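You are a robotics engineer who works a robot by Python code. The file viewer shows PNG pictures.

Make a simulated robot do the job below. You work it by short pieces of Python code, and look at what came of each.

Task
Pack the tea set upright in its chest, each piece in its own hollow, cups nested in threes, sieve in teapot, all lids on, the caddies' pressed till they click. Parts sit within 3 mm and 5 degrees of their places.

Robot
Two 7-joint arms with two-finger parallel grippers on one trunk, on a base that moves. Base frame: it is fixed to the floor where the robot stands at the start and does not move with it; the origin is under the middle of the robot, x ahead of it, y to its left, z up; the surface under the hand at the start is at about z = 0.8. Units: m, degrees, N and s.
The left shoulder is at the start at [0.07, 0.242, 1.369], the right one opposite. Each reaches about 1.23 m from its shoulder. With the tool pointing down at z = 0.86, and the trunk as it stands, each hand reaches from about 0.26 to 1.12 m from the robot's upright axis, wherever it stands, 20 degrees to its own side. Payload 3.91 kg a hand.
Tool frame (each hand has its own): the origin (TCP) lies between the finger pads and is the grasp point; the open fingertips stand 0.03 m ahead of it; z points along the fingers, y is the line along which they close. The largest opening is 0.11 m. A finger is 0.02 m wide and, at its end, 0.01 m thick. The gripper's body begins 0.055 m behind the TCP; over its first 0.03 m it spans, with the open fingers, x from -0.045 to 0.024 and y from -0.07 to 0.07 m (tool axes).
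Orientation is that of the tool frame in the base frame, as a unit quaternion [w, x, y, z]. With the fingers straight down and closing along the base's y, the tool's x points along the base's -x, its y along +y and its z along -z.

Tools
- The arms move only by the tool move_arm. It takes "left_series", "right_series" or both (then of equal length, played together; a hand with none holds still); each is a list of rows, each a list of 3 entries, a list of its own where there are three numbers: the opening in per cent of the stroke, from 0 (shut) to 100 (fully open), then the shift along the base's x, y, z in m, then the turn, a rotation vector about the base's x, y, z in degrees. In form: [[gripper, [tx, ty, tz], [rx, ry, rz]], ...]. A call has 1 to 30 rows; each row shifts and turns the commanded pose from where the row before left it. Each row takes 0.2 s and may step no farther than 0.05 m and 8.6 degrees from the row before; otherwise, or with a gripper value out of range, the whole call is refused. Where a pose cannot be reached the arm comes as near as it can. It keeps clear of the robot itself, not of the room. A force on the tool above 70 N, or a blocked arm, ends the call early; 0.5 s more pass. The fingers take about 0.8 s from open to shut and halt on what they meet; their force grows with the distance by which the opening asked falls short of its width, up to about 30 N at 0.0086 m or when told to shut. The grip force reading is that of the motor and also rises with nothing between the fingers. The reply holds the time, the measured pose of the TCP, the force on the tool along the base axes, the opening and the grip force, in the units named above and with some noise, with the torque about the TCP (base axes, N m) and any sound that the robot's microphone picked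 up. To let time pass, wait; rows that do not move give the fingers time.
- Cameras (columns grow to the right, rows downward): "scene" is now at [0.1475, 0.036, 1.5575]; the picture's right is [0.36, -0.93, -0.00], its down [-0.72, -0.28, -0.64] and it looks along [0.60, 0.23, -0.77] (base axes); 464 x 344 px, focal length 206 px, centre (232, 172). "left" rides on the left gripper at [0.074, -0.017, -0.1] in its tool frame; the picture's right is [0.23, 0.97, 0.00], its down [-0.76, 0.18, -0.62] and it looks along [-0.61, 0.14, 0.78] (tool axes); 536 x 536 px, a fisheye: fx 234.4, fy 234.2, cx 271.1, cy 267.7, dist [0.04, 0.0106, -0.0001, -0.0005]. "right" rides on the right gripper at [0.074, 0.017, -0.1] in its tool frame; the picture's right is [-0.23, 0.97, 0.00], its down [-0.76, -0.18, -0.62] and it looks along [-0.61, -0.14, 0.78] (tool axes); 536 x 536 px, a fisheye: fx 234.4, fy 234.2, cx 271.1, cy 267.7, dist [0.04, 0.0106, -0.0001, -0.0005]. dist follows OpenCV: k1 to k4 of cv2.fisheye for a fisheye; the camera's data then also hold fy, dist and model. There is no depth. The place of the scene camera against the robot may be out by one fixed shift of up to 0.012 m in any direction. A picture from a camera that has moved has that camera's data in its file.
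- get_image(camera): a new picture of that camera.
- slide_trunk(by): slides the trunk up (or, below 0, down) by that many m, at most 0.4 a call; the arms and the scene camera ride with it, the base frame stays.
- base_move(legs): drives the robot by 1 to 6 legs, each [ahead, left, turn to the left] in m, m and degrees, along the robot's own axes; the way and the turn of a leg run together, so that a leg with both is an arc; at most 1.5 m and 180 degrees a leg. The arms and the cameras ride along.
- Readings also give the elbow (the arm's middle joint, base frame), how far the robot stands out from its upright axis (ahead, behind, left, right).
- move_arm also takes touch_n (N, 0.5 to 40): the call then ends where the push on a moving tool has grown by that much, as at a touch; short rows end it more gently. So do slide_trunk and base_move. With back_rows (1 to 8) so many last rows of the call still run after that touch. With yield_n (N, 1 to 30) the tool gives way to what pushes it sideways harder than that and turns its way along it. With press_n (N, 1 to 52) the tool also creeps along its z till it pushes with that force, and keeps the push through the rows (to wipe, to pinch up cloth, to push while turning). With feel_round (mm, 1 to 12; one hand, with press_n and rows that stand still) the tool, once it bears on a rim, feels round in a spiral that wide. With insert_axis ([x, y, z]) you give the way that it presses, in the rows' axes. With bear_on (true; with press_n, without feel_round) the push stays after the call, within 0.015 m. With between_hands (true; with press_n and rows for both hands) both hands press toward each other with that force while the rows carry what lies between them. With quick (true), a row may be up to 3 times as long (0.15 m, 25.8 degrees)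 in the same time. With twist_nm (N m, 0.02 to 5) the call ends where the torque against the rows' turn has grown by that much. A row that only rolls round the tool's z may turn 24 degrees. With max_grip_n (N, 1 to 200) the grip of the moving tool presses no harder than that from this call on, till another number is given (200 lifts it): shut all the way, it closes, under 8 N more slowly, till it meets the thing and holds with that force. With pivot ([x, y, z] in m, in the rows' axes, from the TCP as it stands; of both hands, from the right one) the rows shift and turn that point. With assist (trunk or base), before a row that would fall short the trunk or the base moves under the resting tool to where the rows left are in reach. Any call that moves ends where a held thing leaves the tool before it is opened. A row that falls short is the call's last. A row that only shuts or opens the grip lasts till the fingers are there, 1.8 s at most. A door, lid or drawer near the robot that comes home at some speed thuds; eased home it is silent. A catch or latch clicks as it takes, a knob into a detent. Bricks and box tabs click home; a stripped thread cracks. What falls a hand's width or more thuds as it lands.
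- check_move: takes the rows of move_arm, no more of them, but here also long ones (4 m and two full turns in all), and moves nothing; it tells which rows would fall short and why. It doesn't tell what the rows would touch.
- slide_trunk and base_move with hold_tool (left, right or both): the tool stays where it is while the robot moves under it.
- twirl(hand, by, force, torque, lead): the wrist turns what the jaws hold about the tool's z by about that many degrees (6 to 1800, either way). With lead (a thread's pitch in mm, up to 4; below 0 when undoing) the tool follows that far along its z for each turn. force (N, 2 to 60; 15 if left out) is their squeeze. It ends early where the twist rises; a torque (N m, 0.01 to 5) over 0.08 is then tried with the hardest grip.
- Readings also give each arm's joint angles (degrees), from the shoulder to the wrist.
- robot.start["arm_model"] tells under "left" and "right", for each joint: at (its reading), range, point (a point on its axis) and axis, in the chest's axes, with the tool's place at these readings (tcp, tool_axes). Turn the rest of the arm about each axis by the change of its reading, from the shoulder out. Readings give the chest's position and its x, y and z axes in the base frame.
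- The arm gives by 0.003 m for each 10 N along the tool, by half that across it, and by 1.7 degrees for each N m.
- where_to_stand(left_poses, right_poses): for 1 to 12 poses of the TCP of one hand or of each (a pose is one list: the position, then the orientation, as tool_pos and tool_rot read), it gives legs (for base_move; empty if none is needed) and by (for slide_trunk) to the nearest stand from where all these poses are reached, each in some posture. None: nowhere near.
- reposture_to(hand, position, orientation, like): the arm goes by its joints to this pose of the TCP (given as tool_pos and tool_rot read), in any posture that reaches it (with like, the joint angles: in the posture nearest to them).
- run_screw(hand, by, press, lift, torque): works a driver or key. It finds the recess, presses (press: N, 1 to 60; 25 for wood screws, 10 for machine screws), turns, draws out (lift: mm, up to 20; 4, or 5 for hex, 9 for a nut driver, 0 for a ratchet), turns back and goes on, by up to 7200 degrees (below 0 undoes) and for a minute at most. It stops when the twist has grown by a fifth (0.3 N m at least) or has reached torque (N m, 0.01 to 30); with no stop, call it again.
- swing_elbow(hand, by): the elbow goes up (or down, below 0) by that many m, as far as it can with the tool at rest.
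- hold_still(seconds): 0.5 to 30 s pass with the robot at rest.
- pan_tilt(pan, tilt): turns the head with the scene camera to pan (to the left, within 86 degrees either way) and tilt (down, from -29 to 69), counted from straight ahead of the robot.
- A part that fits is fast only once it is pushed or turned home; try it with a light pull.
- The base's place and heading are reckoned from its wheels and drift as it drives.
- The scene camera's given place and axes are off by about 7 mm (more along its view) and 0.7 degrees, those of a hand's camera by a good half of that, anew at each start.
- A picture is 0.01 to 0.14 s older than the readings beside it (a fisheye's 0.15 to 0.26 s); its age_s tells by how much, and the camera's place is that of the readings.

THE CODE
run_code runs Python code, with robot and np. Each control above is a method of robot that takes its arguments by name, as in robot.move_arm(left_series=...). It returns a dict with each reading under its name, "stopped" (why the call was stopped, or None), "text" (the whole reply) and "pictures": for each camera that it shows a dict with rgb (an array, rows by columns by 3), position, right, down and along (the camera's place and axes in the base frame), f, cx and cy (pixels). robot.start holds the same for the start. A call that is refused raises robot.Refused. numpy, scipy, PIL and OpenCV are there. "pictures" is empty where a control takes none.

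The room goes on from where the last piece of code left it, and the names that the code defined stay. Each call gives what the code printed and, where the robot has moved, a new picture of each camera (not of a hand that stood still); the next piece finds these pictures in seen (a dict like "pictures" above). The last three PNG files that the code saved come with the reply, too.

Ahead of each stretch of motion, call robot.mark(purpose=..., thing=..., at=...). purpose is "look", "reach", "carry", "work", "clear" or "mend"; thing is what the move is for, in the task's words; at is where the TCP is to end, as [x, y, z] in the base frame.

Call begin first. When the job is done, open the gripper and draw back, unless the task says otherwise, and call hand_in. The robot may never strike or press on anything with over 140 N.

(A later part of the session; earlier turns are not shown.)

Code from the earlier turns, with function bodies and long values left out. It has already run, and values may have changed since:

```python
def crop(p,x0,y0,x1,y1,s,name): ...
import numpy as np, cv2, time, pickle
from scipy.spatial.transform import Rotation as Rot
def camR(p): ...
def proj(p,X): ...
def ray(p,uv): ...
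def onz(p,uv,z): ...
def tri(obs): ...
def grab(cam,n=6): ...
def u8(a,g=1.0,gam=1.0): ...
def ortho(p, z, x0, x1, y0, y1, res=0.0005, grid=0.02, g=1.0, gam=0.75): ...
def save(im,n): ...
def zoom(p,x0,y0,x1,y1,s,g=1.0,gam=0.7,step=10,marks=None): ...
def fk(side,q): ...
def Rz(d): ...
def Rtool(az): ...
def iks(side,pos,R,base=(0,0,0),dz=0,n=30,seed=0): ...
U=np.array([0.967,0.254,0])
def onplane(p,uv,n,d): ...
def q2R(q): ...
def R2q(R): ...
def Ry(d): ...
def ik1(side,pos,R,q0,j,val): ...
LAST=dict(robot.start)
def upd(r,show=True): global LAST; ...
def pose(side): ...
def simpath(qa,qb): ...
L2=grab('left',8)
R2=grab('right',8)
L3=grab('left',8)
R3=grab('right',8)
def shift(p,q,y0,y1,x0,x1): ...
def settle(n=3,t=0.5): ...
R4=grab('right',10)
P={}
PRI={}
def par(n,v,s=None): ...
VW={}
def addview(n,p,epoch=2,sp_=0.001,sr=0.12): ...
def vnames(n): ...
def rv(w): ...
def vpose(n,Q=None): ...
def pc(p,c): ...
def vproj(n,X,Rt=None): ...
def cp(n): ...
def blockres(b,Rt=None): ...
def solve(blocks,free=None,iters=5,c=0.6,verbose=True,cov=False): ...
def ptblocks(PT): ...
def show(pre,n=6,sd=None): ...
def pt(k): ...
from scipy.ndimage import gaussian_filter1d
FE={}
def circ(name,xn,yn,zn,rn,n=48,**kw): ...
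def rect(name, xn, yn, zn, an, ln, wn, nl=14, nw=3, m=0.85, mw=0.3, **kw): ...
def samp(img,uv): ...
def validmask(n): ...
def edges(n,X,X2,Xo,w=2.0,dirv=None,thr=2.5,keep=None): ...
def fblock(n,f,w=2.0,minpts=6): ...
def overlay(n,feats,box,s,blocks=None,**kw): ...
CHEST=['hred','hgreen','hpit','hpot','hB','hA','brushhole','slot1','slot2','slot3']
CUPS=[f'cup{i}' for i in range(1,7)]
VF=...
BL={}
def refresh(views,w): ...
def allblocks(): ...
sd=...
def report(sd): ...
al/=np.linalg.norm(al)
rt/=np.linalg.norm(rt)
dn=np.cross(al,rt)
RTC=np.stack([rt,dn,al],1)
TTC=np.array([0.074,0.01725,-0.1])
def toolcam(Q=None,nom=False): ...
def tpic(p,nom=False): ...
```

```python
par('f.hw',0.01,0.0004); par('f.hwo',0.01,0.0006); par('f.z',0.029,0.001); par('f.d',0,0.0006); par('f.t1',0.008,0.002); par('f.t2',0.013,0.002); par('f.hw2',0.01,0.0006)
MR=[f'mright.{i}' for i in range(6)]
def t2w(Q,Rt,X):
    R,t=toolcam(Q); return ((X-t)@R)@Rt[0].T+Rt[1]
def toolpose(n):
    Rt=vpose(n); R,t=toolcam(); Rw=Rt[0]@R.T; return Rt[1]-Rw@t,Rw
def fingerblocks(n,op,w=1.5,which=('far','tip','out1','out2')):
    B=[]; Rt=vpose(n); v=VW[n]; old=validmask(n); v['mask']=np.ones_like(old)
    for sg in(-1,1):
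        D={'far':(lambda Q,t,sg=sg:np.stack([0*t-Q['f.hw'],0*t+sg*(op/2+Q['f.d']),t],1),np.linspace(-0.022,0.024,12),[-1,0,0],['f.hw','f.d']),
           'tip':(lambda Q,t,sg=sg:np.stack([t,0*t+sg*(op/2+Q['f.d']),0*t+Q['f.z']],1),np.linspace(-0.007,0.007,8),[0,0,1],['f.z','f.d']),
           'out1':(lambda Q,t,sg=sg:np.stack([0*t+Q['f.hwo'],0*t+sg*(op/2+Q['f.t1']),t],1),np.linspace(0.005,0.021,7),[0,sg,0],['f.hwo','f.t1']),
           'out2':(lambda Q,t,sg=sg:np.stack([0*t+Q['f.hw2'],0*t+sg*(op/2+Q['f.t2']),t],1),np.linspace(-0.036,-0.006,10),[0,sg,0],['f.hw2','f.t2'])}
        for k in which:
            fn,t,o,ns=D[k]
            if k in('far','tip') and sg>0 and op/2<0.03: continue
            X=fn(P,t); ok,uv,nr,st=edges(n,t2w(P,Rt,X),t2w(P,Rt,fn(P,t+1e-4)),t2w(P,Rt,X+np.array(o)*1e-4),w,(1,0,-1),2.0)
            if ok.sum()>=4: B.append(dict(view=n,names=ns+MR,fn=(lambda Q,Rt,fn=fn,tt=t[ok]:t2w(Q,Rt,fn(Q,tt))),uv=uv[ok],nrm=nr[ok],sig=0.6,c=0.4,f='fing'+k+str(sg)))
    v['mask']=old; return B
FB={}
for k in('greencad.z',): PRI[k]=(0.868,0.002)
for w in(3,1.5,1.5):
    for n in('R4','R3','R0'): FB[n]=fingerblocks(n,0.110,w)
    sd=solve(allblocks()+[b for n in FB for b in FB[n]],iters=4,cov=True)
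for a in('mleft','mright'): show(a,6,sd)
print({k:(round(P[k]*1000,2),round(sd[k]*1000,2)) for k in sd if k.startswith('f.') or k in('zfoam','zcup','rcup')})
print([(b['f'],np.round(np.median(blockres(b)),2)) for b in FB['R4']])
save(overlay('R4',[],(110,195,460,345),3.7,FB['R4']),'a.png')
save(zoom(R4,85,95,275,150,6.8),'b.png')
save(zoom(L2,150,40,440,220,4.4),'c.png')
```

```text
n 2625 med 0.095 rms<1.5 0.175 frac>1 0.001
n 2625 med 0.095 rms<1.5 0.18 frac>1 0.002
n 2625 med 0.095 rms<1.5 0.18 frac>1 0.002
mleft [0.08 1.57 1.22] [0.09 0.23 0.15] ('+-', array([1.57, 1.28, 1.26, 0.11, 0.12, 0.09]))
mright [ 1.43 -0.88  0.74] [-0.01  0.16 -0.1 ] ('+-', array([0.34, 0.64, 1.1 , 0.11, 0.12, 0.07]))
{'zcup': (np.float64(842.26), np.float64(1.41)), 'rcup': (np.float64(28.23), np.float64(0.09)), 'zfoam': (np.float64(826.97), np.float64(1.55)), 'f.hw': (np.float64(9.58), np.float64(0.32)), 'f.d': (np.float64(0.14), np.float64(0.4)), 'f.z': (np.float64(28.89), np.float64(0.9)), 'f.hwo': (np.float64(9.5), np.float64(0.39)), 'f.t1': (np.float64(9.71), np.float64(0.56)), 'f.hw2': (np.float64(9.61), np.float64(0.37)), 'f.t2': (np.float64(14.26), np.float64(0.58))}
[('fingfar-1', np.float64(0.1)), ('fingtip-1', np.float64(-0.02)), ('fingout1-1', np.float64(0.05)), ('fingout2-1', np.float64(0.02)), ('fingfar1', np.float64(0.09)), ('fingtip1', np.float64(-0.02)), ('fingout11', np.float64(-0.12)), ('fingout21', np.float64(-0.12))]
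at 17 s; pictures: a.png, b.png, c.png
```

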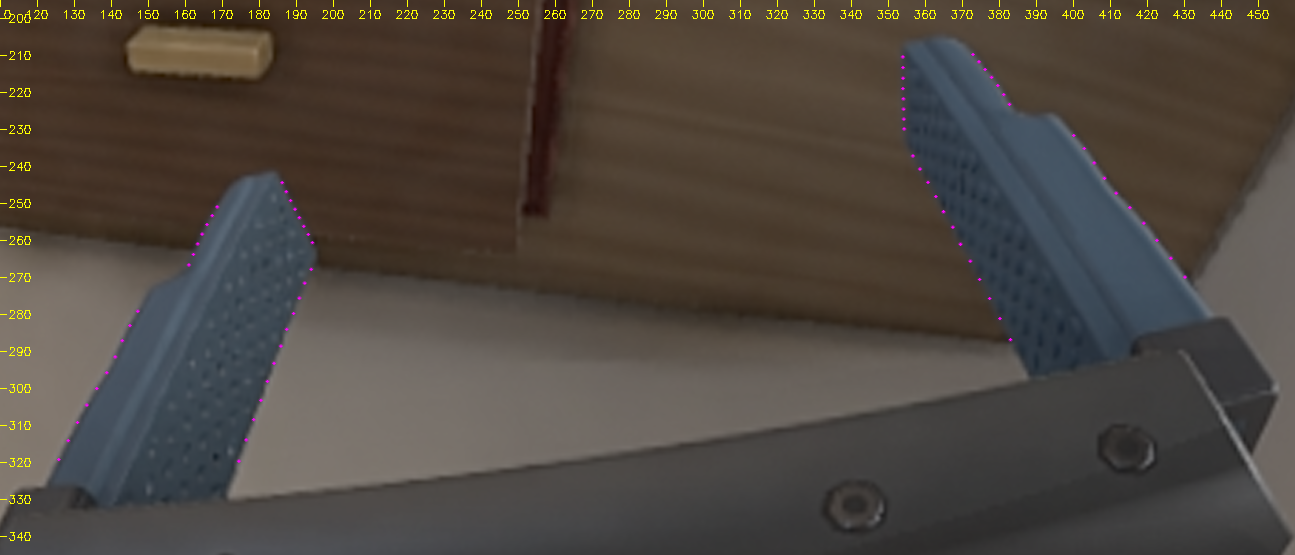

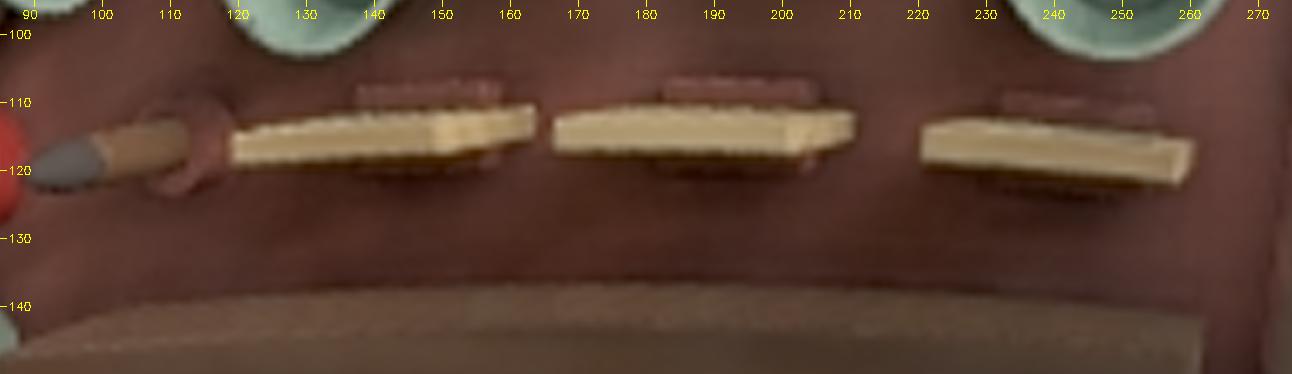

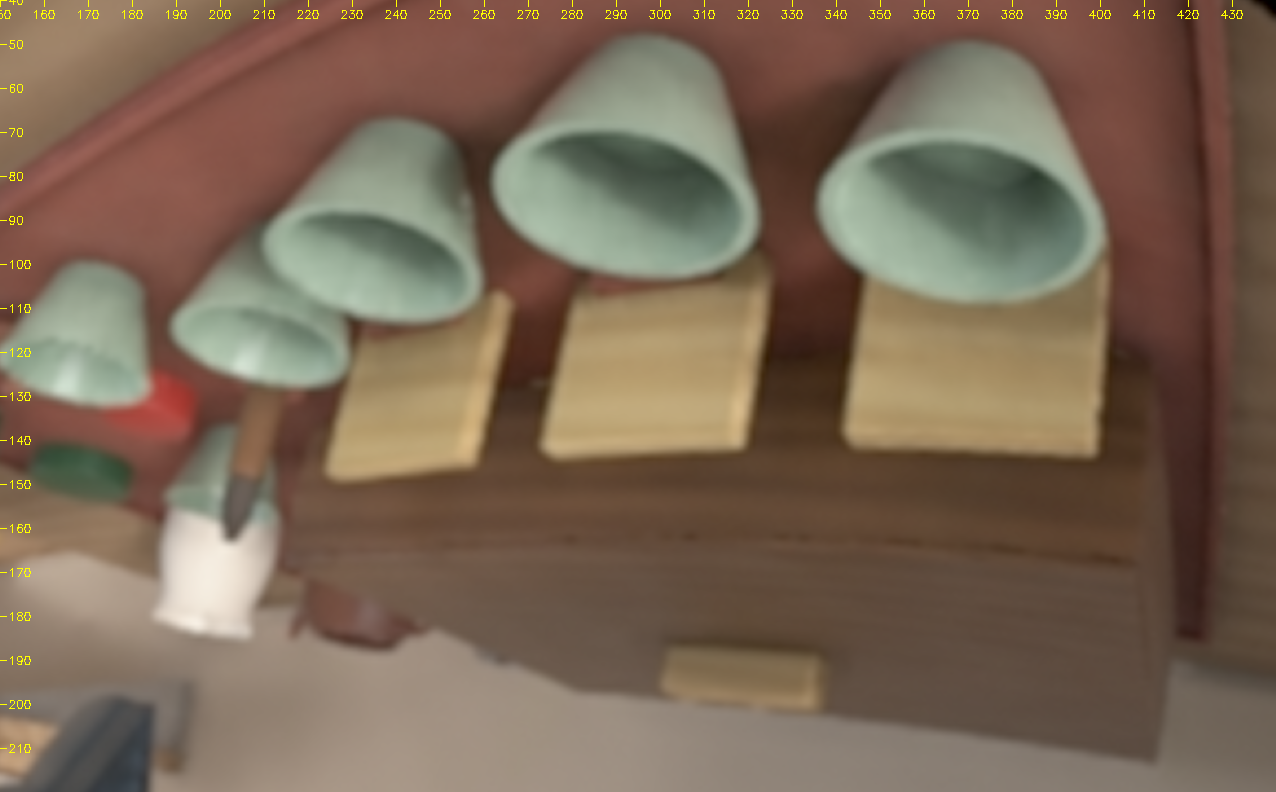

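```python
from scipy.spatial.transform import Slerp
def rounded(pts,rad):
    pts=[np.array(p,float) for p in pts]; out=[pts[0]]
    for i in range(1,len(pts)-1):
        a,b,c=pts[i-1],pts[i],pts[i+1]; la,lc=np.linalg.norm(b-a),np.linalg.norm(c-b)
        r=rad[i-1] if hasattr(rad,'__len__') else rad
        ra=min(r,la*(0.5 if i>1 else 1)); rc=min(r,lc*(0.5 if i<len(pts)-2 else 1))
        p0=b+(a-b)/max(la,1e-9)*ra; p1=b+(c-b)/max(lc,1e-9)*rc
        for t in np.linspace(0,1,16): out.append((1-t)**2*p0+2*t*(1-t)*b+t*t*p1)
    out.append(pts[-1]); return np.array(out)
def mkrows(pts,R0,R1,g0,g1,step=0.04,rad=0.04,rspan=(0,1),gspan=(0,1),ramp=3,nmin=1,rstep=7.5):
    C=rounded(pts,rad); s=np.r_[0,np.cumsum(np.linalg.norm(np.diff(C,axis=0),axis=1))]; L=s[-1]
    w=Rot.from_matrix(R1@R0.T).as_rotvec(); N=nmin
    while True:
        k=np.arange(N)+0.5; v=np.minimum(1,np.minimum(k,N-k)/ramp); f=np.r_[0,np.cumsum(v)]/v.sum()
        fr=np.clip((f-rspan[0])/(rspan[1]-rspan[0]),0,1)
        if (np.diff(f).max()*L<=step and np.diff(fr).max()*np.degrees(np.linalg.norm(w))<=rstep) or N>=30: break
        N+=1
    Q=np.stack([np.interp(f*L,s,C[:,i]) for i in range(3)],1); fg=np.clip((f-gspan[0])/(gspan[1]-gspan[0]),0,1)
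    return [[float(g0+(g1-g0)*fg[i+1]),(Q[i+1]-Q[i]).tolist(),np.degrees(w*(fr[i+1]-fr[i])).tolist()] for i in range(N)]
GR=[100.0]
def pct(m): return float(np.clip(m/0.11*100,0,100))
def brief(r):
    print('t',r['time_s'],'stop',r['stopped'],'pos',r['right_tool_pos'],'F',r['right_wrist_force'],'T',r['right_torque'],'open',r['right_opening'],'gf',r['right_grip_force'],'q',r['right_joint angles'],'elb',r['right_elbow'],'trunk',r['trunk travel left (down, up)'])
    known=('time_s','left_','right_tool','right_wrist_force:','right_torque','right_opening','right_grip_force','right_joint','right_elbow','trunk travel','robot x','stands out','chest ','head pan','stops so far','right joints allow')
    for l in r['text'].split('\n'):
        if not l.startswith(known): print('   >>',l)
def run(rows,**kw):
    r=upd(robot.move_arm(right_series=rows,**kw),False); GR[0]=rows[-1][0]; brief(r); return r
def go(cur,R0,pts,R1,g=None,mk={},**kw):
    rows=mkrows([cur]+list(pts),R0,R1,GR[0],GR[0] if g is None else g,**mk); return run(rows,**kw)
AZ=np.degrees(P['achest']); print(AZ)
def xy(k): return np.array([P[k+'.x'],P[k+'.y']])
def at(k,z): return np.r_[xy(k),z]
cur,Rc=toolpose('R4'); print(cur,Rot.from_matrix(Rc@Rtool(36.6).T).as_rotvec(degrees=True))
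tgt=at('cup1',0.925)
rows=mkrows([cur,tgt+[0,0,0.07],tgt],Rtool(36.6),Rtool(AZ),100,pct(0.066),rad=0.07,rspan=(0,0.9))
print(len(rows),robot.check_move(right_series=rows)['text'])
robot.mark(purpose='reach',thing='cup',at=at('cup1',0.864).tolist())
r=run(rows)
def look(n,left=False,scene=False,k=6):
    upd(robot.hold_still(seconds=0.5),False)
    p=grab('right',k); p['read']=dict(LAST); addview(n,p)
    if left: q=grab('left',k); addview('L'+n,q)
    if scene: globals()['SC']=grab('scene',4)
    return p
p=look('R5')
```

```text
112.52302041636723
[0.7066 0.295  1.1595] [-0.2211 -0.01   -0.0137]
15 every row is in reach
t 21.8 stop None pos [0.6178, 0.2203, 0.9274] F [-0.3, 0.5, 1.1] T [0.03, 0.01, -0.04] open 0.0661 gf 0.0 q [51.5, 40.5, -79.3, 105.4, 57.9, -83.2, -11.9] elb [0.6678, -0.275, 1.1976] trunk [-0.909, 0.031]
at 22 s; pictures: scene, right
```

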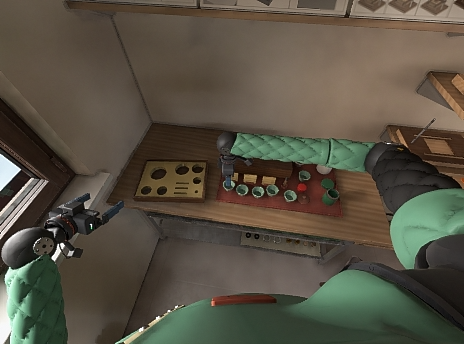

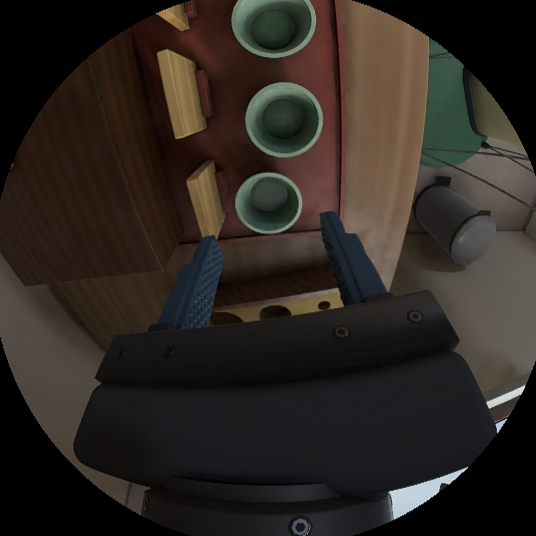

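```python
def isview(k): return k.split('.')[0] in VW
def localize(n,feats,ws=(4,2.5,1.5,1.2),extra=()):
    VF[n]=list(feats)
    for w in ws:
        refresh([n],w); solve(BL[n],free=lambda k:k.split('.')[0]==n or k in extra,iters=4,verbose=(w==ws[-1]))
    show(n); print([(b['f'],len(b['uv']),round(float(np.median(np.abs(blockres(b)))),2)) for b in BL[n]])
def everything(): return allblocks()+[b for n in FB for b in FB[n]]
localize('R5',CUPS[:3])
FB['R5']=fingerblocks('R5',0.0661,2)
# coasters: top faces
par('zco',0.867); par('coL',0.059); par('coW',0.007)
for i,uv in enumerate([(238.8,118),(183.5,114.7),(134.3,115.9)]):
    k=f'co{i+1}'; X=onz(cp('R4'),np.array(uv),0.867); print(k,X,X@U)
    par(k+'.x',X[0]); par(k+'.y',X[1]); par(k+'.a',np.radians(105.5),0.05)
    rect(k,k+'.x',k+'.y','zco',k+'.a','coL','coW',dirv=(-1,-1,-0.3),wall=(0,-0.05),thr=8)
COS=['co1','co2','co3']
VF['R4']+=COS; VF['R5']+=COS[:2]; VF['R0']+=COS[1:]; VF['R3']+=COS[2:]; VF['R2']+=COS[2:]; VF['L0']+=COS[:2]; VF['L2']+=COS; VF['L3']+=COS
for w in(2.5,1.5,1.2):
    refresh(VF,w); sd=solve(everything(),iters=4,cov=True)
def rep(keys=None,views=()):
    show('mright',6,sd)
    for a in views: show(a)
    print({k:(round(float(P[k]*(57.2958 if k.endswith('.a') or k=='achest' else 1000)),2),round(float(sd[k]*(57.3 if k.endswith('.a') or k=='achest' else 1000)),2)) for k in sd if not isview(k) and k.split('.')[0] not in('mleft','mright','e0','e1') and (keys is None or k.split('.')[0] in keys)})
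rep(['f','cup1','zcup','rcup','zfoam','co1','co2','co3','zco','coL','coW','slotL','slotW'],['R4','R5'])
x,R=toolpose('R5'); print('tool',x,Rot.from_matrix(R@Rtool(AZ).T).as_rotvec(degrees=True),'read',pose('right')[0],Rot.from_matrix(pose('right')[1]@Rtool(AZ).T).as_rotvec(degrees=True))
save(overlay('R5',CUPS[:3]+COS,(130,0,390,270),4,BL['R5']+FB['R5']),'a.png')
```

```text
n 121 med 0.156 rms<1.5 0.225 frac>1 0.0
R5 [ 2.35 -1.89 -0.67] [-0.1 -0.1  0.1] 
[('cup1', 41, 0.16), ('cup2', 48, 0.14), ('cup3', 32, 0.2)]
co1 [0.671  0.2261 0.867 ] 0.7063150244532149
co2 [0.6944 0.1398 0.867 ] 0.7070230301544775
co3 [0.7186 0.0543 0.867 ] 0.708639655671391
n 3084 med 0.094 rms<1.5 0.185 frac>1 0.004
n 3043 med 0.1 rms<1.5 0.208 frac>1 0.004
n 3017 med 0.095 rms<1.5 0.19 frac>1 0.003
mright [ 1.22 -1.03  0.38] [ 0.05  0.21 -0.12] ('+-', array([0.25, 0.61, 0.75, 0.1 , 0.09, 0.06]))
R4 [-0.58  1.19 -0.54] [-0.08 -0.06 -0.1 ] 
R5 [ 0.9  -1.09 -0.03] [-0.04 -0.03  0.04] 
{'zcup': (843.45, 1.14), 'rcup': (28.13, 0.08), 'co3.x': (695.47, 2.81), 'co3.y': (57.04, 9.22), 'zco': (867.29, 1.13), 'co3.a': (105.83, 0.57), 'coL': (39.53, 18.98), 'coW': (47.71, 0.45), 'cup1.x': (617.13, 0.73), 'cup1.y': (220.31, 0.73), 'co1.x': (658.79, 1.73), 'co1.y': (187.37, 5.47), 'co1.a': (105.7, 0.84), 'co2.x': (671.01, 2.66), 'co2.y': (143.88, 9.17), 'co2.a': (106.13, 0.51), 'zfoam': (828.38, 1.3), 'slotL': (60.68, 0.36), 'slotW': (8.27, 0.15), 'f.hw': (9.45, 0.3), 'f.d': (0.33, 0.14), 'f.z': (29.17, 0.85), 'f.hwo': (9.42, 0.35), 'f.t1': (10.23, 0.25), 'f.hw2': (9.85, 0.33), 'f.t2': (14.42, 0.21)}
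tool [0.6166 0.219  0.9271] [ 0.0079 -0.1356  0.0892] read [0.6178 0.2205 0.9274] [-0.0636 -0.0953  0.0651]
at 22 s; pictures: a.png
```

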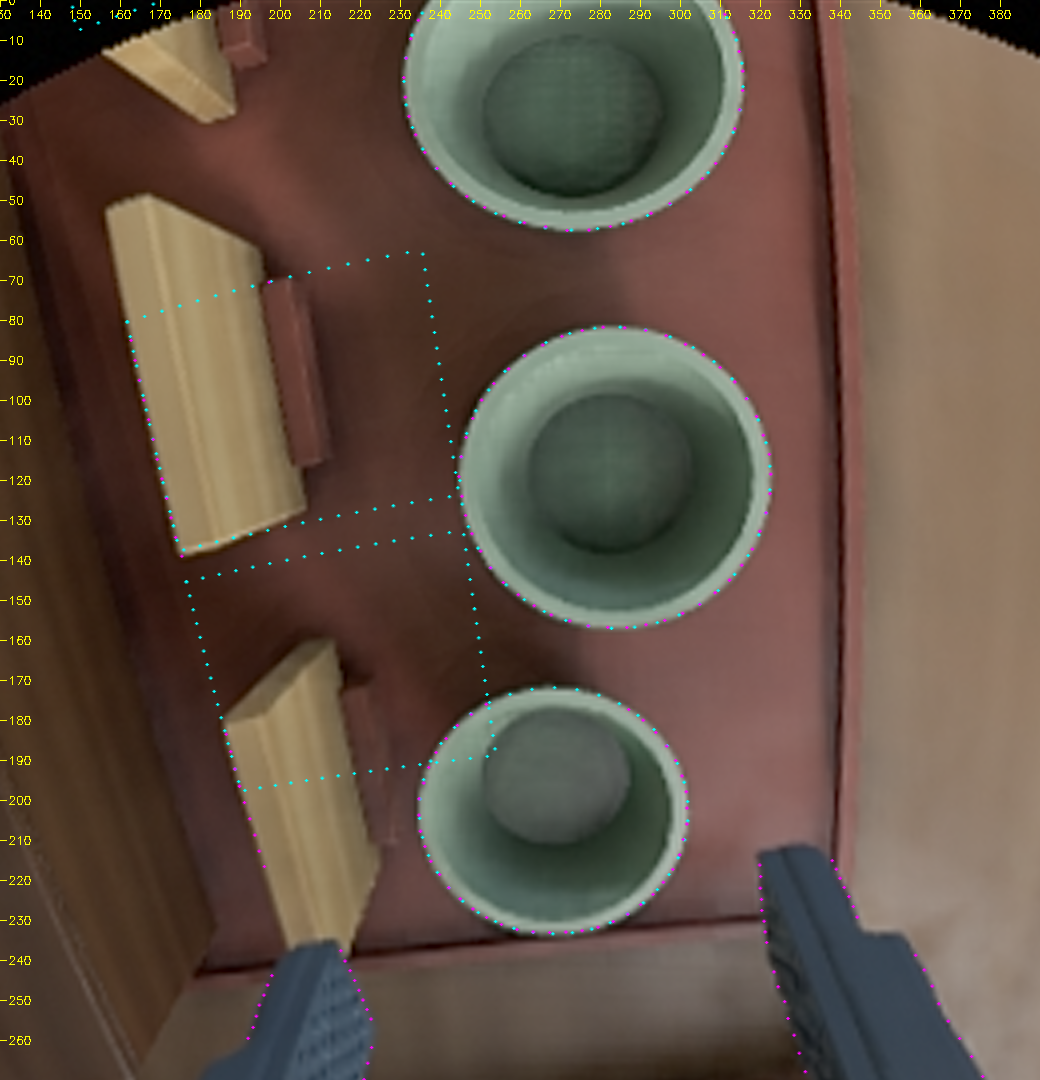

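```python
def opose(k,Q):
    R=rv([Q.get(k+'.rx',0),Q.get(k+'.ry',0),0])
    if k+'.a' in Q: R=R@rv([0,0,Q[k+'.a']])
    return R,np.array([Q[k+'.x'],Q[k+'.y'],Q[FE[k]['zn']]])
def pnames(k): return [a for a in(k+'.x',k+'.y',FE[k]['zn'],k+'.a',k+'.rx',k+'.ry') if a in P]
def boxf(k,zn,dims,dn,**kw):
    """origin: middle of the top face; dims(Q)->(L,W,H)"""
    FE[k]=dict(kind='box',zn=zn,dims=dims,dn=dn,**kw)
def revf(k,zn,prof,dn,**kw):
    """origin: on the axis at the top; prof(Q)-> rows (r,z) from bottom to top"""
    FE[k]=dict(kind='rev',zn=zn,prof=prof,dn=dn,**kw)
def silh(k,cam):
    F=FE[k]; R,t=opose(k,P); c=(cam-t)@R
    if F['kind']=='box':
        D=np.array(F['dims'](P)); A=[];T_=[];O=[]
        for ax in range(3):
            b1,b2=[i for i in range(3) if i!=ax]
            for s1 in(-1,1):
                for s2 in(-1,1):
                    m=max(3,int(D[ax]/F.get('ds',0.004))); e=min(0.3,0.0025/D[ax])
                    for f in np.linspace(-0.5+e,0.5-e,m):
                        a=np.zeros(3); a[ax]=f; a[b1]=s1/2; a[b2]=s2/2; X=a*D-[0,0,D[2]/2]
                        v1=s1*(c-X)[b1]>0; v2=s2*(c-X)[b2]>0
                        if (v1!=v2) or (F.get('inner') and v1 and v2):
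                            o=np.zeros(3); o[b1]=s1; o[b2]=s2; A.append(a); T_.append(np.eye(3)[ax]); O.append(o)
        A=np.array(A); T_=np.array(T_); O=np.array(O)
        loc=lambda Q,sel: A[sel]*np.array(F['dims'](Q))-[0,0,F['dims'](Q)[2]/2]
    else:
        pr=np.array(F['prof'](P)); d=np.diff(pr,axis=0); N=np.stack([d[:,1],-d[:,0]],1); N/=np.linalg.norm(N,axis=1,keepdims=True)
        Ne=np.vstack([[0,-1],N,[0,1]]); rho=np.hypot(c[0],c[1]); ph=np.arctan2(c[1],c[0]); S=[];T_=[];O=[]
        for i in range(len(pr)):
            n1,n2=Ne[i],Ne[i+1]
            if n1[0]*n2[1]-n1[1]*n2[0]<=1e-6 or pr[i,0]<1e-4: continue
            m=max(16,int(2*np.pi*pr[i,0]/F.get('ds',0.003)))
            for th in np.arange(m)*2*np.pi/m:
                v=np.array([rho*np.cos(th-ph)-pr[i,0],c[2]-pr[i,1]])
                if (n1@v)*(n2@v)<0 or (i in F.get('rings',()) and n2@v>0):
                    nn=n1+n2; S.append((min(i,len(pr)-2),float(i==len(pr)-1),th)); T_.append([-np.sin(th),np.cos(th),0]); O.append([nn[0]*np.cos(th),nn[0]*np.sin(th),nn[1]] if (n1@v)*(n2@v)<0 else [np.cos(th),np.sin(th),0])
        for i in range(len(pr)-1):
            if abs(N[i,0])<1e-6: continue
            cs=(pr[i,0]-N[i,1]*(c[2]-pr[i,1])/N[i,0])/max(rho,1e-9)
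            if abs(cs)>=1: continue
            m=max(1,int(np.linalg.norm(d[i])/F.get('ds',0.003)))
            for sg in(-1,1):
                th=ph+sg*np.arccos(cs)
                for f in (np.arange(m)+.5)/m:
                    S.append((i,f,th)); T_.append([d[i,0]*np.cos(th),d[i,0]*np.sin(th),d[i,1]]); O.append([N[i,0]*np.cos(th),N[i,0]*np.sin(th),N[i,1]])
        S=np.array(S); T_=np.array(T_); T_/=np.linalg.norm(T_,axis=1,keepdims=True); O=np.array(O)
        def loc(Q,sel):
            q=np.array(F['prof'](Q)); s=S[sel]; i=s[:,0].astype(int); rz=q[i]*(1-s[:,1:2])+q[i+1]*s[:,1:2]
            return np.stack([rz[:,0]*np.cos(s[:,2]),rz[:,0]*np.sin(s[:,2]),rz[:,1]],1)
    n=len(T_); al=np.ones(n,bool); X=loc(P,al); keep=al.copy()
    if F['kind']=='rev':
        dr=(c-X); dr/=np.linalg.norm(dr,axis=1,keepdims=True); Y=X[:,None]+dr[:,None]*np.arange(0.002,0.12,0.001)[None,:,None]
        ins=(Y[...,2]>pr[0,1])&(Y[...,2]<pr[-1,1])&(np.hypot(Y[...,0],Y[...,1])<np.interp(Y[...,2],pr[:,1],pr[:,0])-0.0003); keep&=~ins.any(1)
    if 'zmin' in F: keep&=X[:,2]>F['zmin']
    return loc,X@R.T+t,T_@R.T,O@R.T,keep
OCC={}   # view -> list of image polygons to leave out
def sblock(n,k,w=2.0,minpts=6):
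    F=FE[k]; Rt=vpose(n); loc,X,Tn,O,keep=silh(k,Rt[1])
    if 'vis' in F: keep&=F['vis'](n,X,O,None)
    if (n,k) in OCC: keep&=OCC[(n,k)](vproj(n,X,Rt),X)
    ok,uv,nr,st=edges(n,X,X+Tn*1e-4,X+O*1e-4,w,F.get('dirv'),F.get('thr',3),keep)
    if ok.sum()<minpts: return None
    def fn(Q,Rt,ok=ok):
        R,t=opose(k,Q); return loc(Q,ok)@R.T+t
    return dict(view=n,names=pnames(k)+F['dn'],fn=fn,uv=uv[ok],nrm=nr[ok],sig=0.5,c=0.35,f=k)
def refresh(views,w):
    for n in views: BL[n]=[b for b in ((sblock if FE[f]['kind'] in('box','rev') else fblock)(n,f,w) for f in VF[n]) if b]
def overlay(n,feats,box,s,blocks=None,**kw):
    im=zoom(VW[n]['p'],*box,s,**kw)
    for f in feats:
        F=FE[f]
        if F['kind'] in('box','rev'): _,X,_,_,keep=silh(f,vpose(n)[1]); X=X[keep]
        else: X=F['fn'](P,np.linspace(0,2*np.pi,40,endpoint=False) if F['kind']=='circ' else np.linspace(0,3.999,64))
        for u,v in vproj(n,X):
            if abs(u)<3000 and abs(v)<3000: cv2.circle(im,(int((u-box[0])*s*16),int((v-box[1])*s*16)),18,(0,255,255),-1,cv2.LINE_AA,4)
    for b in blocks or []:
        if b['view']==n:
            for u,v in b['uv']: cv2.circle(im,(int((u-box[0])*s*16),int((v-box[1])*s*16)),14,(255,0,255),-1,cv2.LINE_AA,4)
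    return im
par('zco',0.867); par('coL',0.059,0.003); par('coW',0.0068,0.001); par('coH',0.059,0.004)
for i,uv in enumerate([(238.8,118),(183.5,114.7),(134.3,115.9)]):
    k=f'co{i+1}'; X=onz(cp('R4'),np.array(uv),0.867)
    par(k+'.x',X[0],0.004); par(k+'.y',X[1],0.004); par(k+'.a',np.radians(105.7),0.03); par(k+'.rx',0,0.02); par(k+'.ry',0,0.02)
    boxf(k,'zco',lambda Q:(Q['coL'],Q['coW'],Q['coH']),['coL','coW','coH'],dirv=(-1,-1,-0.3),thr=8,zmin=-0.048)
par('cupH',0.039,0.003); par('cuprb',0.018,0.003)
def cupprof(Q): return [(Q['cuprb'],-Q['cupH']),(Q['rcup'],0)]
for k in CUPS: revf(k,'zcup',cupprof,['rcup','cupH','cuprb'],dirv=(-0.5,-1,-1),thr=8)
for w in(2.5,2,1.5,1.2):
    refresh(VF,w); sd=solve(everything(),iters=4,cov=True)
rep(['f','cup1','zcup','rcup','cupH','cuprb','zfoam','co1','co2','co3','zco','coL','coW','coH','slotL','slotW'],['R4','R5'])
x,R=toolpose('R5'); print('tool',x,Rot.from_matrix(R@Rtool(AZ).T).as_rotvec(degrees=True))
save(overlay('R5',CUPS[:3]+COS,(130,0,390,270),4,BL['R5']+FB['R5']),'a.png')
save(overlay('L2',CUPS[:5]+COS,(150,40,440,220),4.4,BL['L2']),'b.png')
```

```text
n 4515 med 0.121 rms<1.5 0.263 frac>1 0.012
n 4493 med 0.104 rms<1.5 0.218 frac>1 0.008
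n 4510 med 0.105 rms<1.5 0.219 frac>1 0.007
n 4480 med 0.103 rms<1.5 0.203 frac>1 0.002
mright [ 1.13 -1.27  0.45] [-0.02  0.25 -0.14] ('+-', array([0.23, 0.6 , 0.74, 0.08, 0.08, 0.05]))
R4 [-0.89  1.43 -0.45] [-0.09 -0.05 -0.08] 
R5 [ 0.92 -1.24 -0.28] [-0.01 -0.03  0.04] 
{'zcup': (842.76, 1.11), 'rcup': (28.18, 0.08), 'cupH': (37.05, 0.24), 'cuprb': (15.2, 0.13), 'co3.x': (717.62, 0.79), 'co3.y': (53.37, 0.8), 'zco': (866.5, 1.09), 'co3.a': (105.55, 0.19), 'co3.rx': (-0.68, 6.89), 'co3.ry': (-1.19, 5.18), 'coL': (59.99, 0.2), 'coW': (7.67, 0.13), 'coH': (59.0, 4.0), 'cup1.x': (617.08, 0.68), 'cup1.y': (220.48, 0.69), 'co1.x': (668.56, 0.7), 'co1.y': (227.17, 0.7), 'co1.a': (105.36, 0.22), 'co1.rx': (-5.6, 4.55), 'co1.ry': (1.17, 5.65), 'co2.x': (693.03, 0.73), 'co2.y': (140.48, 0.7), 'co2.a': (105.66, 0.2), 'co2.rx': (-4.99, 4.4), 'co2.ry': (2.2, 5.23), 'zfoam': (828.9, 1.24), 'slotL': (60.59, 0.35), 'slotW': (8.25, 0.15), 'f.hw': (9.42, 0.3), 'f.d': (0.32, 0.14), 'f.z': (29.24, 0.85), 'f.hwo': (9.4, 0.34), 'f.t1': (10.24, 0.24), 'f.hw2': (9.87, 0.33), 'f.t2': (14.45, 0.21)}
tool [0.6166 0.2189 0.9268] [ 0.0356 -0.1339  0.0877]
at 22 s; pictures: a.png, b.png
```

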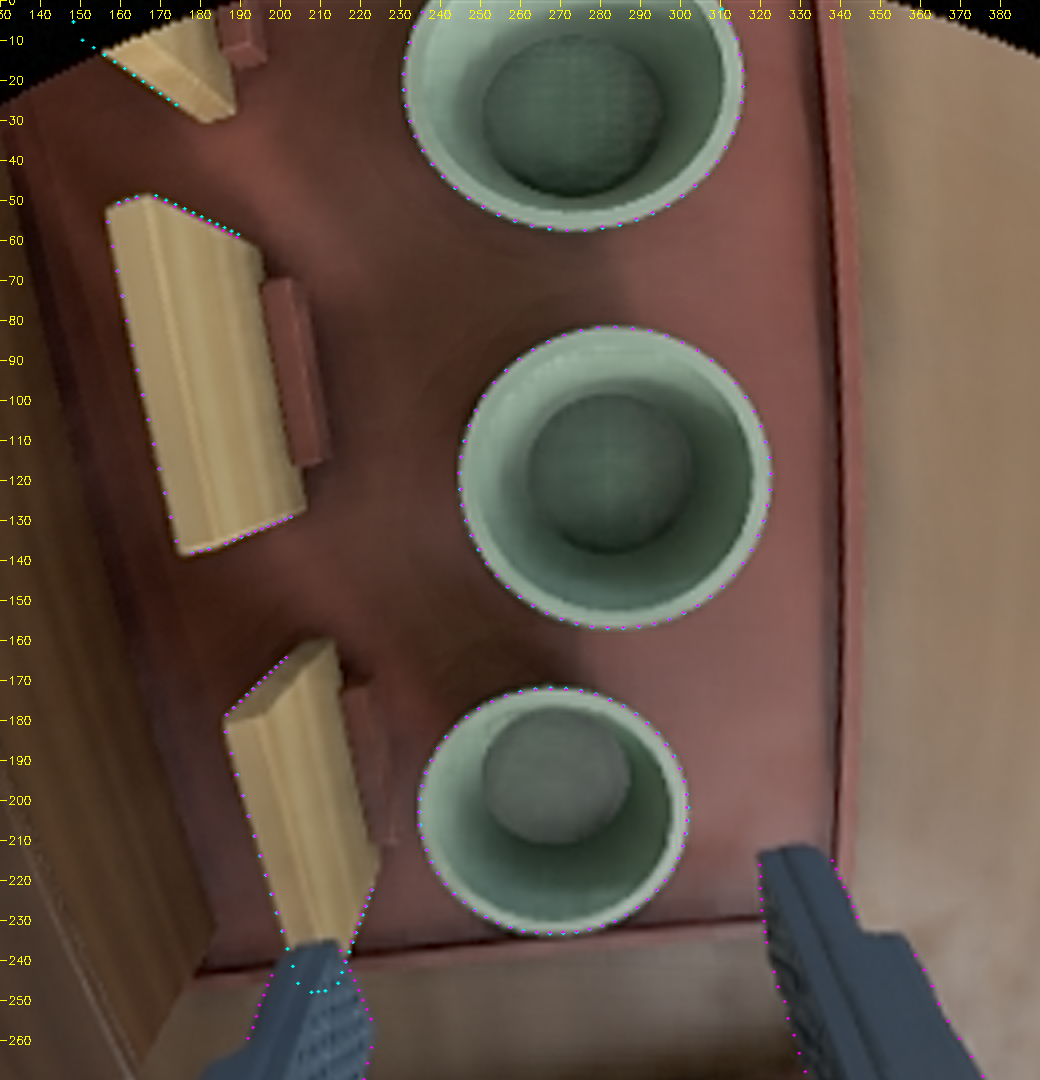

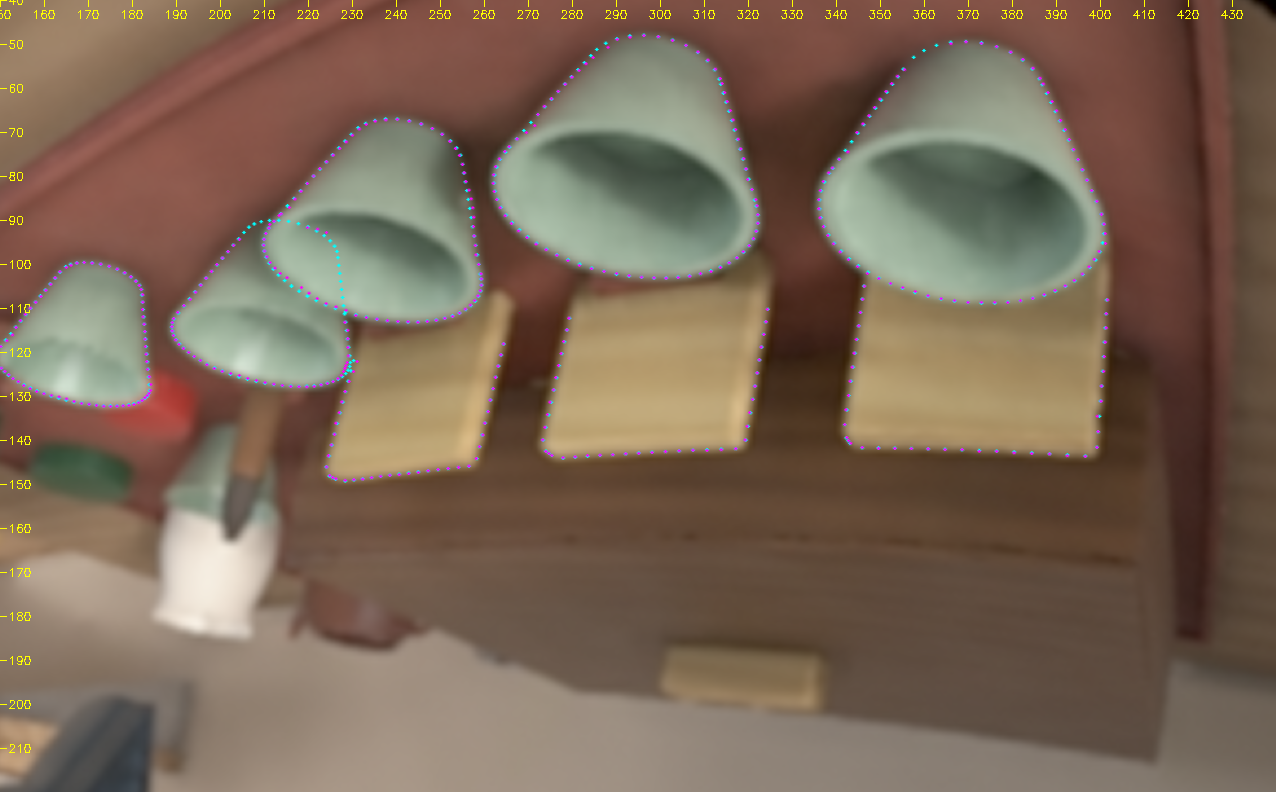

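```python
FZ=0.0295
def still(g,n=1): return [[float(g),[0,0,0],[0,0,0]] for i in range(n)]
def grasp(view,tgt,R,force,drop=None,step=0.02,touch=None):
    cur,Rc=toolpose(view); tgt=np.array(tgt,float); h=cur[2]-tgt[2]
    rows=mkrows([cur,tgt+[0,0,h*0.65 if drop is None else drop],tgt],Rc,R,GR[0],GR[0],step=step,rad=0.01,rspan=(0,0.4),ramp=2)
    r=run(rows) if touch is None else run(rows,touch_n=touch)
    if r['stopped']: return r
    return run(still(0),max_grip_n=force)
RC=Rtool(AZ)
g1=at('cup1',P['zcup']+FZ-0.009)
r=grasp('R5',g1,RC,12)
if not r['stopped'] and 0.05<r['right_opening']<0.06:
    hov=at('hA',0.908)
    robot.mark(purpose='carry',thing='cup',at=at('hA',0.866).tolist())
    rows=mkrows([g1,g1+[0,0,0.075],hov+[0,0,0.03],hov],RC,RC,0,0,rad=[0.05,0.03])
    t=robot.check_move(right_series=rows)['text']; print(t)
    if t=='every row is in reach':
        r=run(rows); look('R6',left=True)
```

```text
t 24.0 stop None pos [0.6182, 0.2231, 0.8675] F [0.0, -3.1, 12.9] T [0.17, -0.59, -0.06] open 0.0661 gf 0.0 q [49.1, 38.6, -81.1, 100.4, 54.3, -78.7, -12.7] elb [0.6574, -0.2649, 1.1762] trunk [-0.909, 0.031]
t 25.1 stop None pos [0.6186, 0.224, 0.8681] F [0.1, -3.2, 13.4] T [0.09, -0.58, -0.12] open 0.0551 gf 10.3 q [49.1, 38.5, -81.1, 100.4, 54.2, -78.9, -12.4] elb [0.6598, -0.2628, 1.1774] trunk [-0.909, 0.031]
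   >> right_mean force: [0.02, -3.52, 13.58]
every row is in reach
t 29.2 stop None pos [0.4362, 0.5653, 0.9075] F [0.0, 0.0, -1.0] T [0.0, 0.02, 0.01] open 0.0551 gf 10.2 q [56.1, 0.4, -82.5, 71.2, 55.4, -85.2, -5.7] elb [0.5435, 0.0768, 1.165] trunk [-0.909, 0.031]
at 30 s; pictures: scene, right
```

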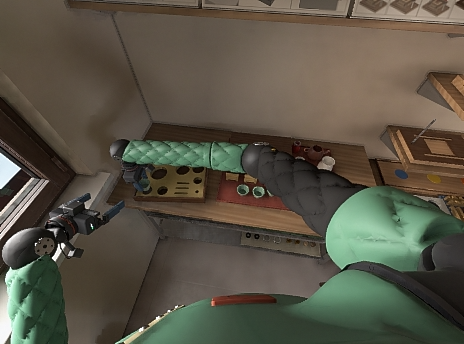

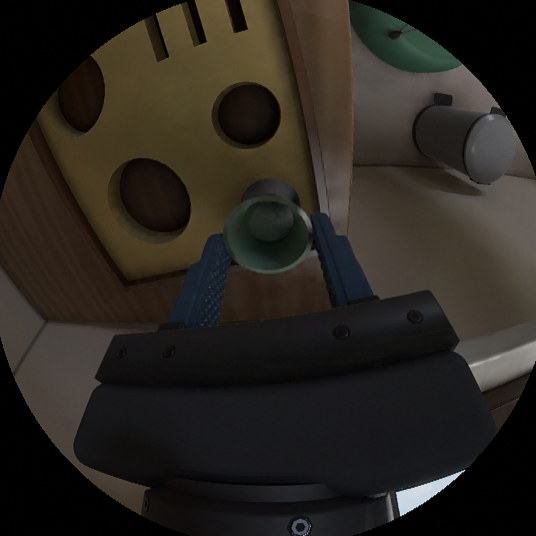

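```python
localize('R6',['hA','hB','hpot','hpit','slot1','slot2','slot3'])
def inst(k,src,n,z,xy0=None,sxy=0.004,sz=0.002,st=0.08,a=None):
    x,R=toolpose(n); F=dict(FE[src]); F['zn']=k+'.z'; FE[k]=F
    xy0=x[:2] if xy0 is None else xy0
    par(k+'.x',xy0[0],sxy); par(k+'.y',xy0[1],sxy); par(k+'.z',z,sz); par(k+'.rx',0,st); par(k+'.ry',0,st)
    if a is not None: par(k+'.a',a,0.03)
def fitobj(n,k,ws=(5,3,2,1.5),views=None):
    for w in ws:
        B=[b for b in (sblock(v,k,w) for v in (views or [n])) if b]
        s=solve(B,free=lambda q:q.split('.')[0]==k,iters=4,verbose=(w==ws[-1]),cov=True)
    R,t=opose(k,P); x,Rw=toolpose(n)
    print(k,'top',t,'tilt',np.degrees([P[k+'.rx'],P[k+'.ry']]),'in tool',(t-x)@Rw*1000,'sd',{q:round(float(v*1000),2) for q,v in s.items()})
    return B
x,R=toolpose('R6'); print(x)
inst('hc1','cup1','R6',x[2]-FZ+0.0045); FE['hc1']['thr']=4; FE['hc1']['dirv']=(0.3,-1,-1)
B=fitobj('R6','hc1')
save(overlay('R6',['hc1','hA','hB','hpot','hpit','slot1','slot2','slot3'],(40,0,380,290),3.7,BL['R6']+B,gam=0.55),'a.png')
localize('LR6',CHEST)
save(overlay('LR6',['hc1']+CHEST,(220,50,400,200),6.5,BL['LR6'],gam=0.6),'b.png')
```

```text
n 158 med 0.417 rms<1.5 0.544 frac>1 0.051
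R6 [ 0.08 -0.88  0.16] [-0.19  0.01 -0.19] 
[('hA', 22, 0.3), ('hB', 30, 0.38), ('hpot', 52, 0.65), ('hpit', 22, 0.27), ('slot1', 8, 0.17), ('slot2', 9, 0.17), ('slot3', 15, 0.52)]
[0.4373 0.565  0.9085]
n 39 med 0.069 rms<1.5 0.149 frac>1 0.0
hc1 top [0.438  0.564  0.8829] tilt [-0.3102  0.97  ] in tool [ 0.9612 -0.312  25.5658] sd {'hc1.x': 0.11, 'hc1.y': 0.29, 'hc1.z': 0.6, 'hc1.rx': 11.46, 'hc1.ry': 9.76}
n 298 med 0.151 rms<1.5 0.27 frac>1 0.003
LR6 [-0.22 -0.17  0.32] [ 0.09 -0.04 -0.07] 
[('hred', 54, 0.16), ('hgreen', 44, 0.24), ('hpit', 48, 0.22), ('hpot', 37, 0.09), ('hB', 53, 0.14), ('hA', 43, 0.08), ('brushhole', 19, 0.05)]
at 30 s; pictures: a.png, b.png
```

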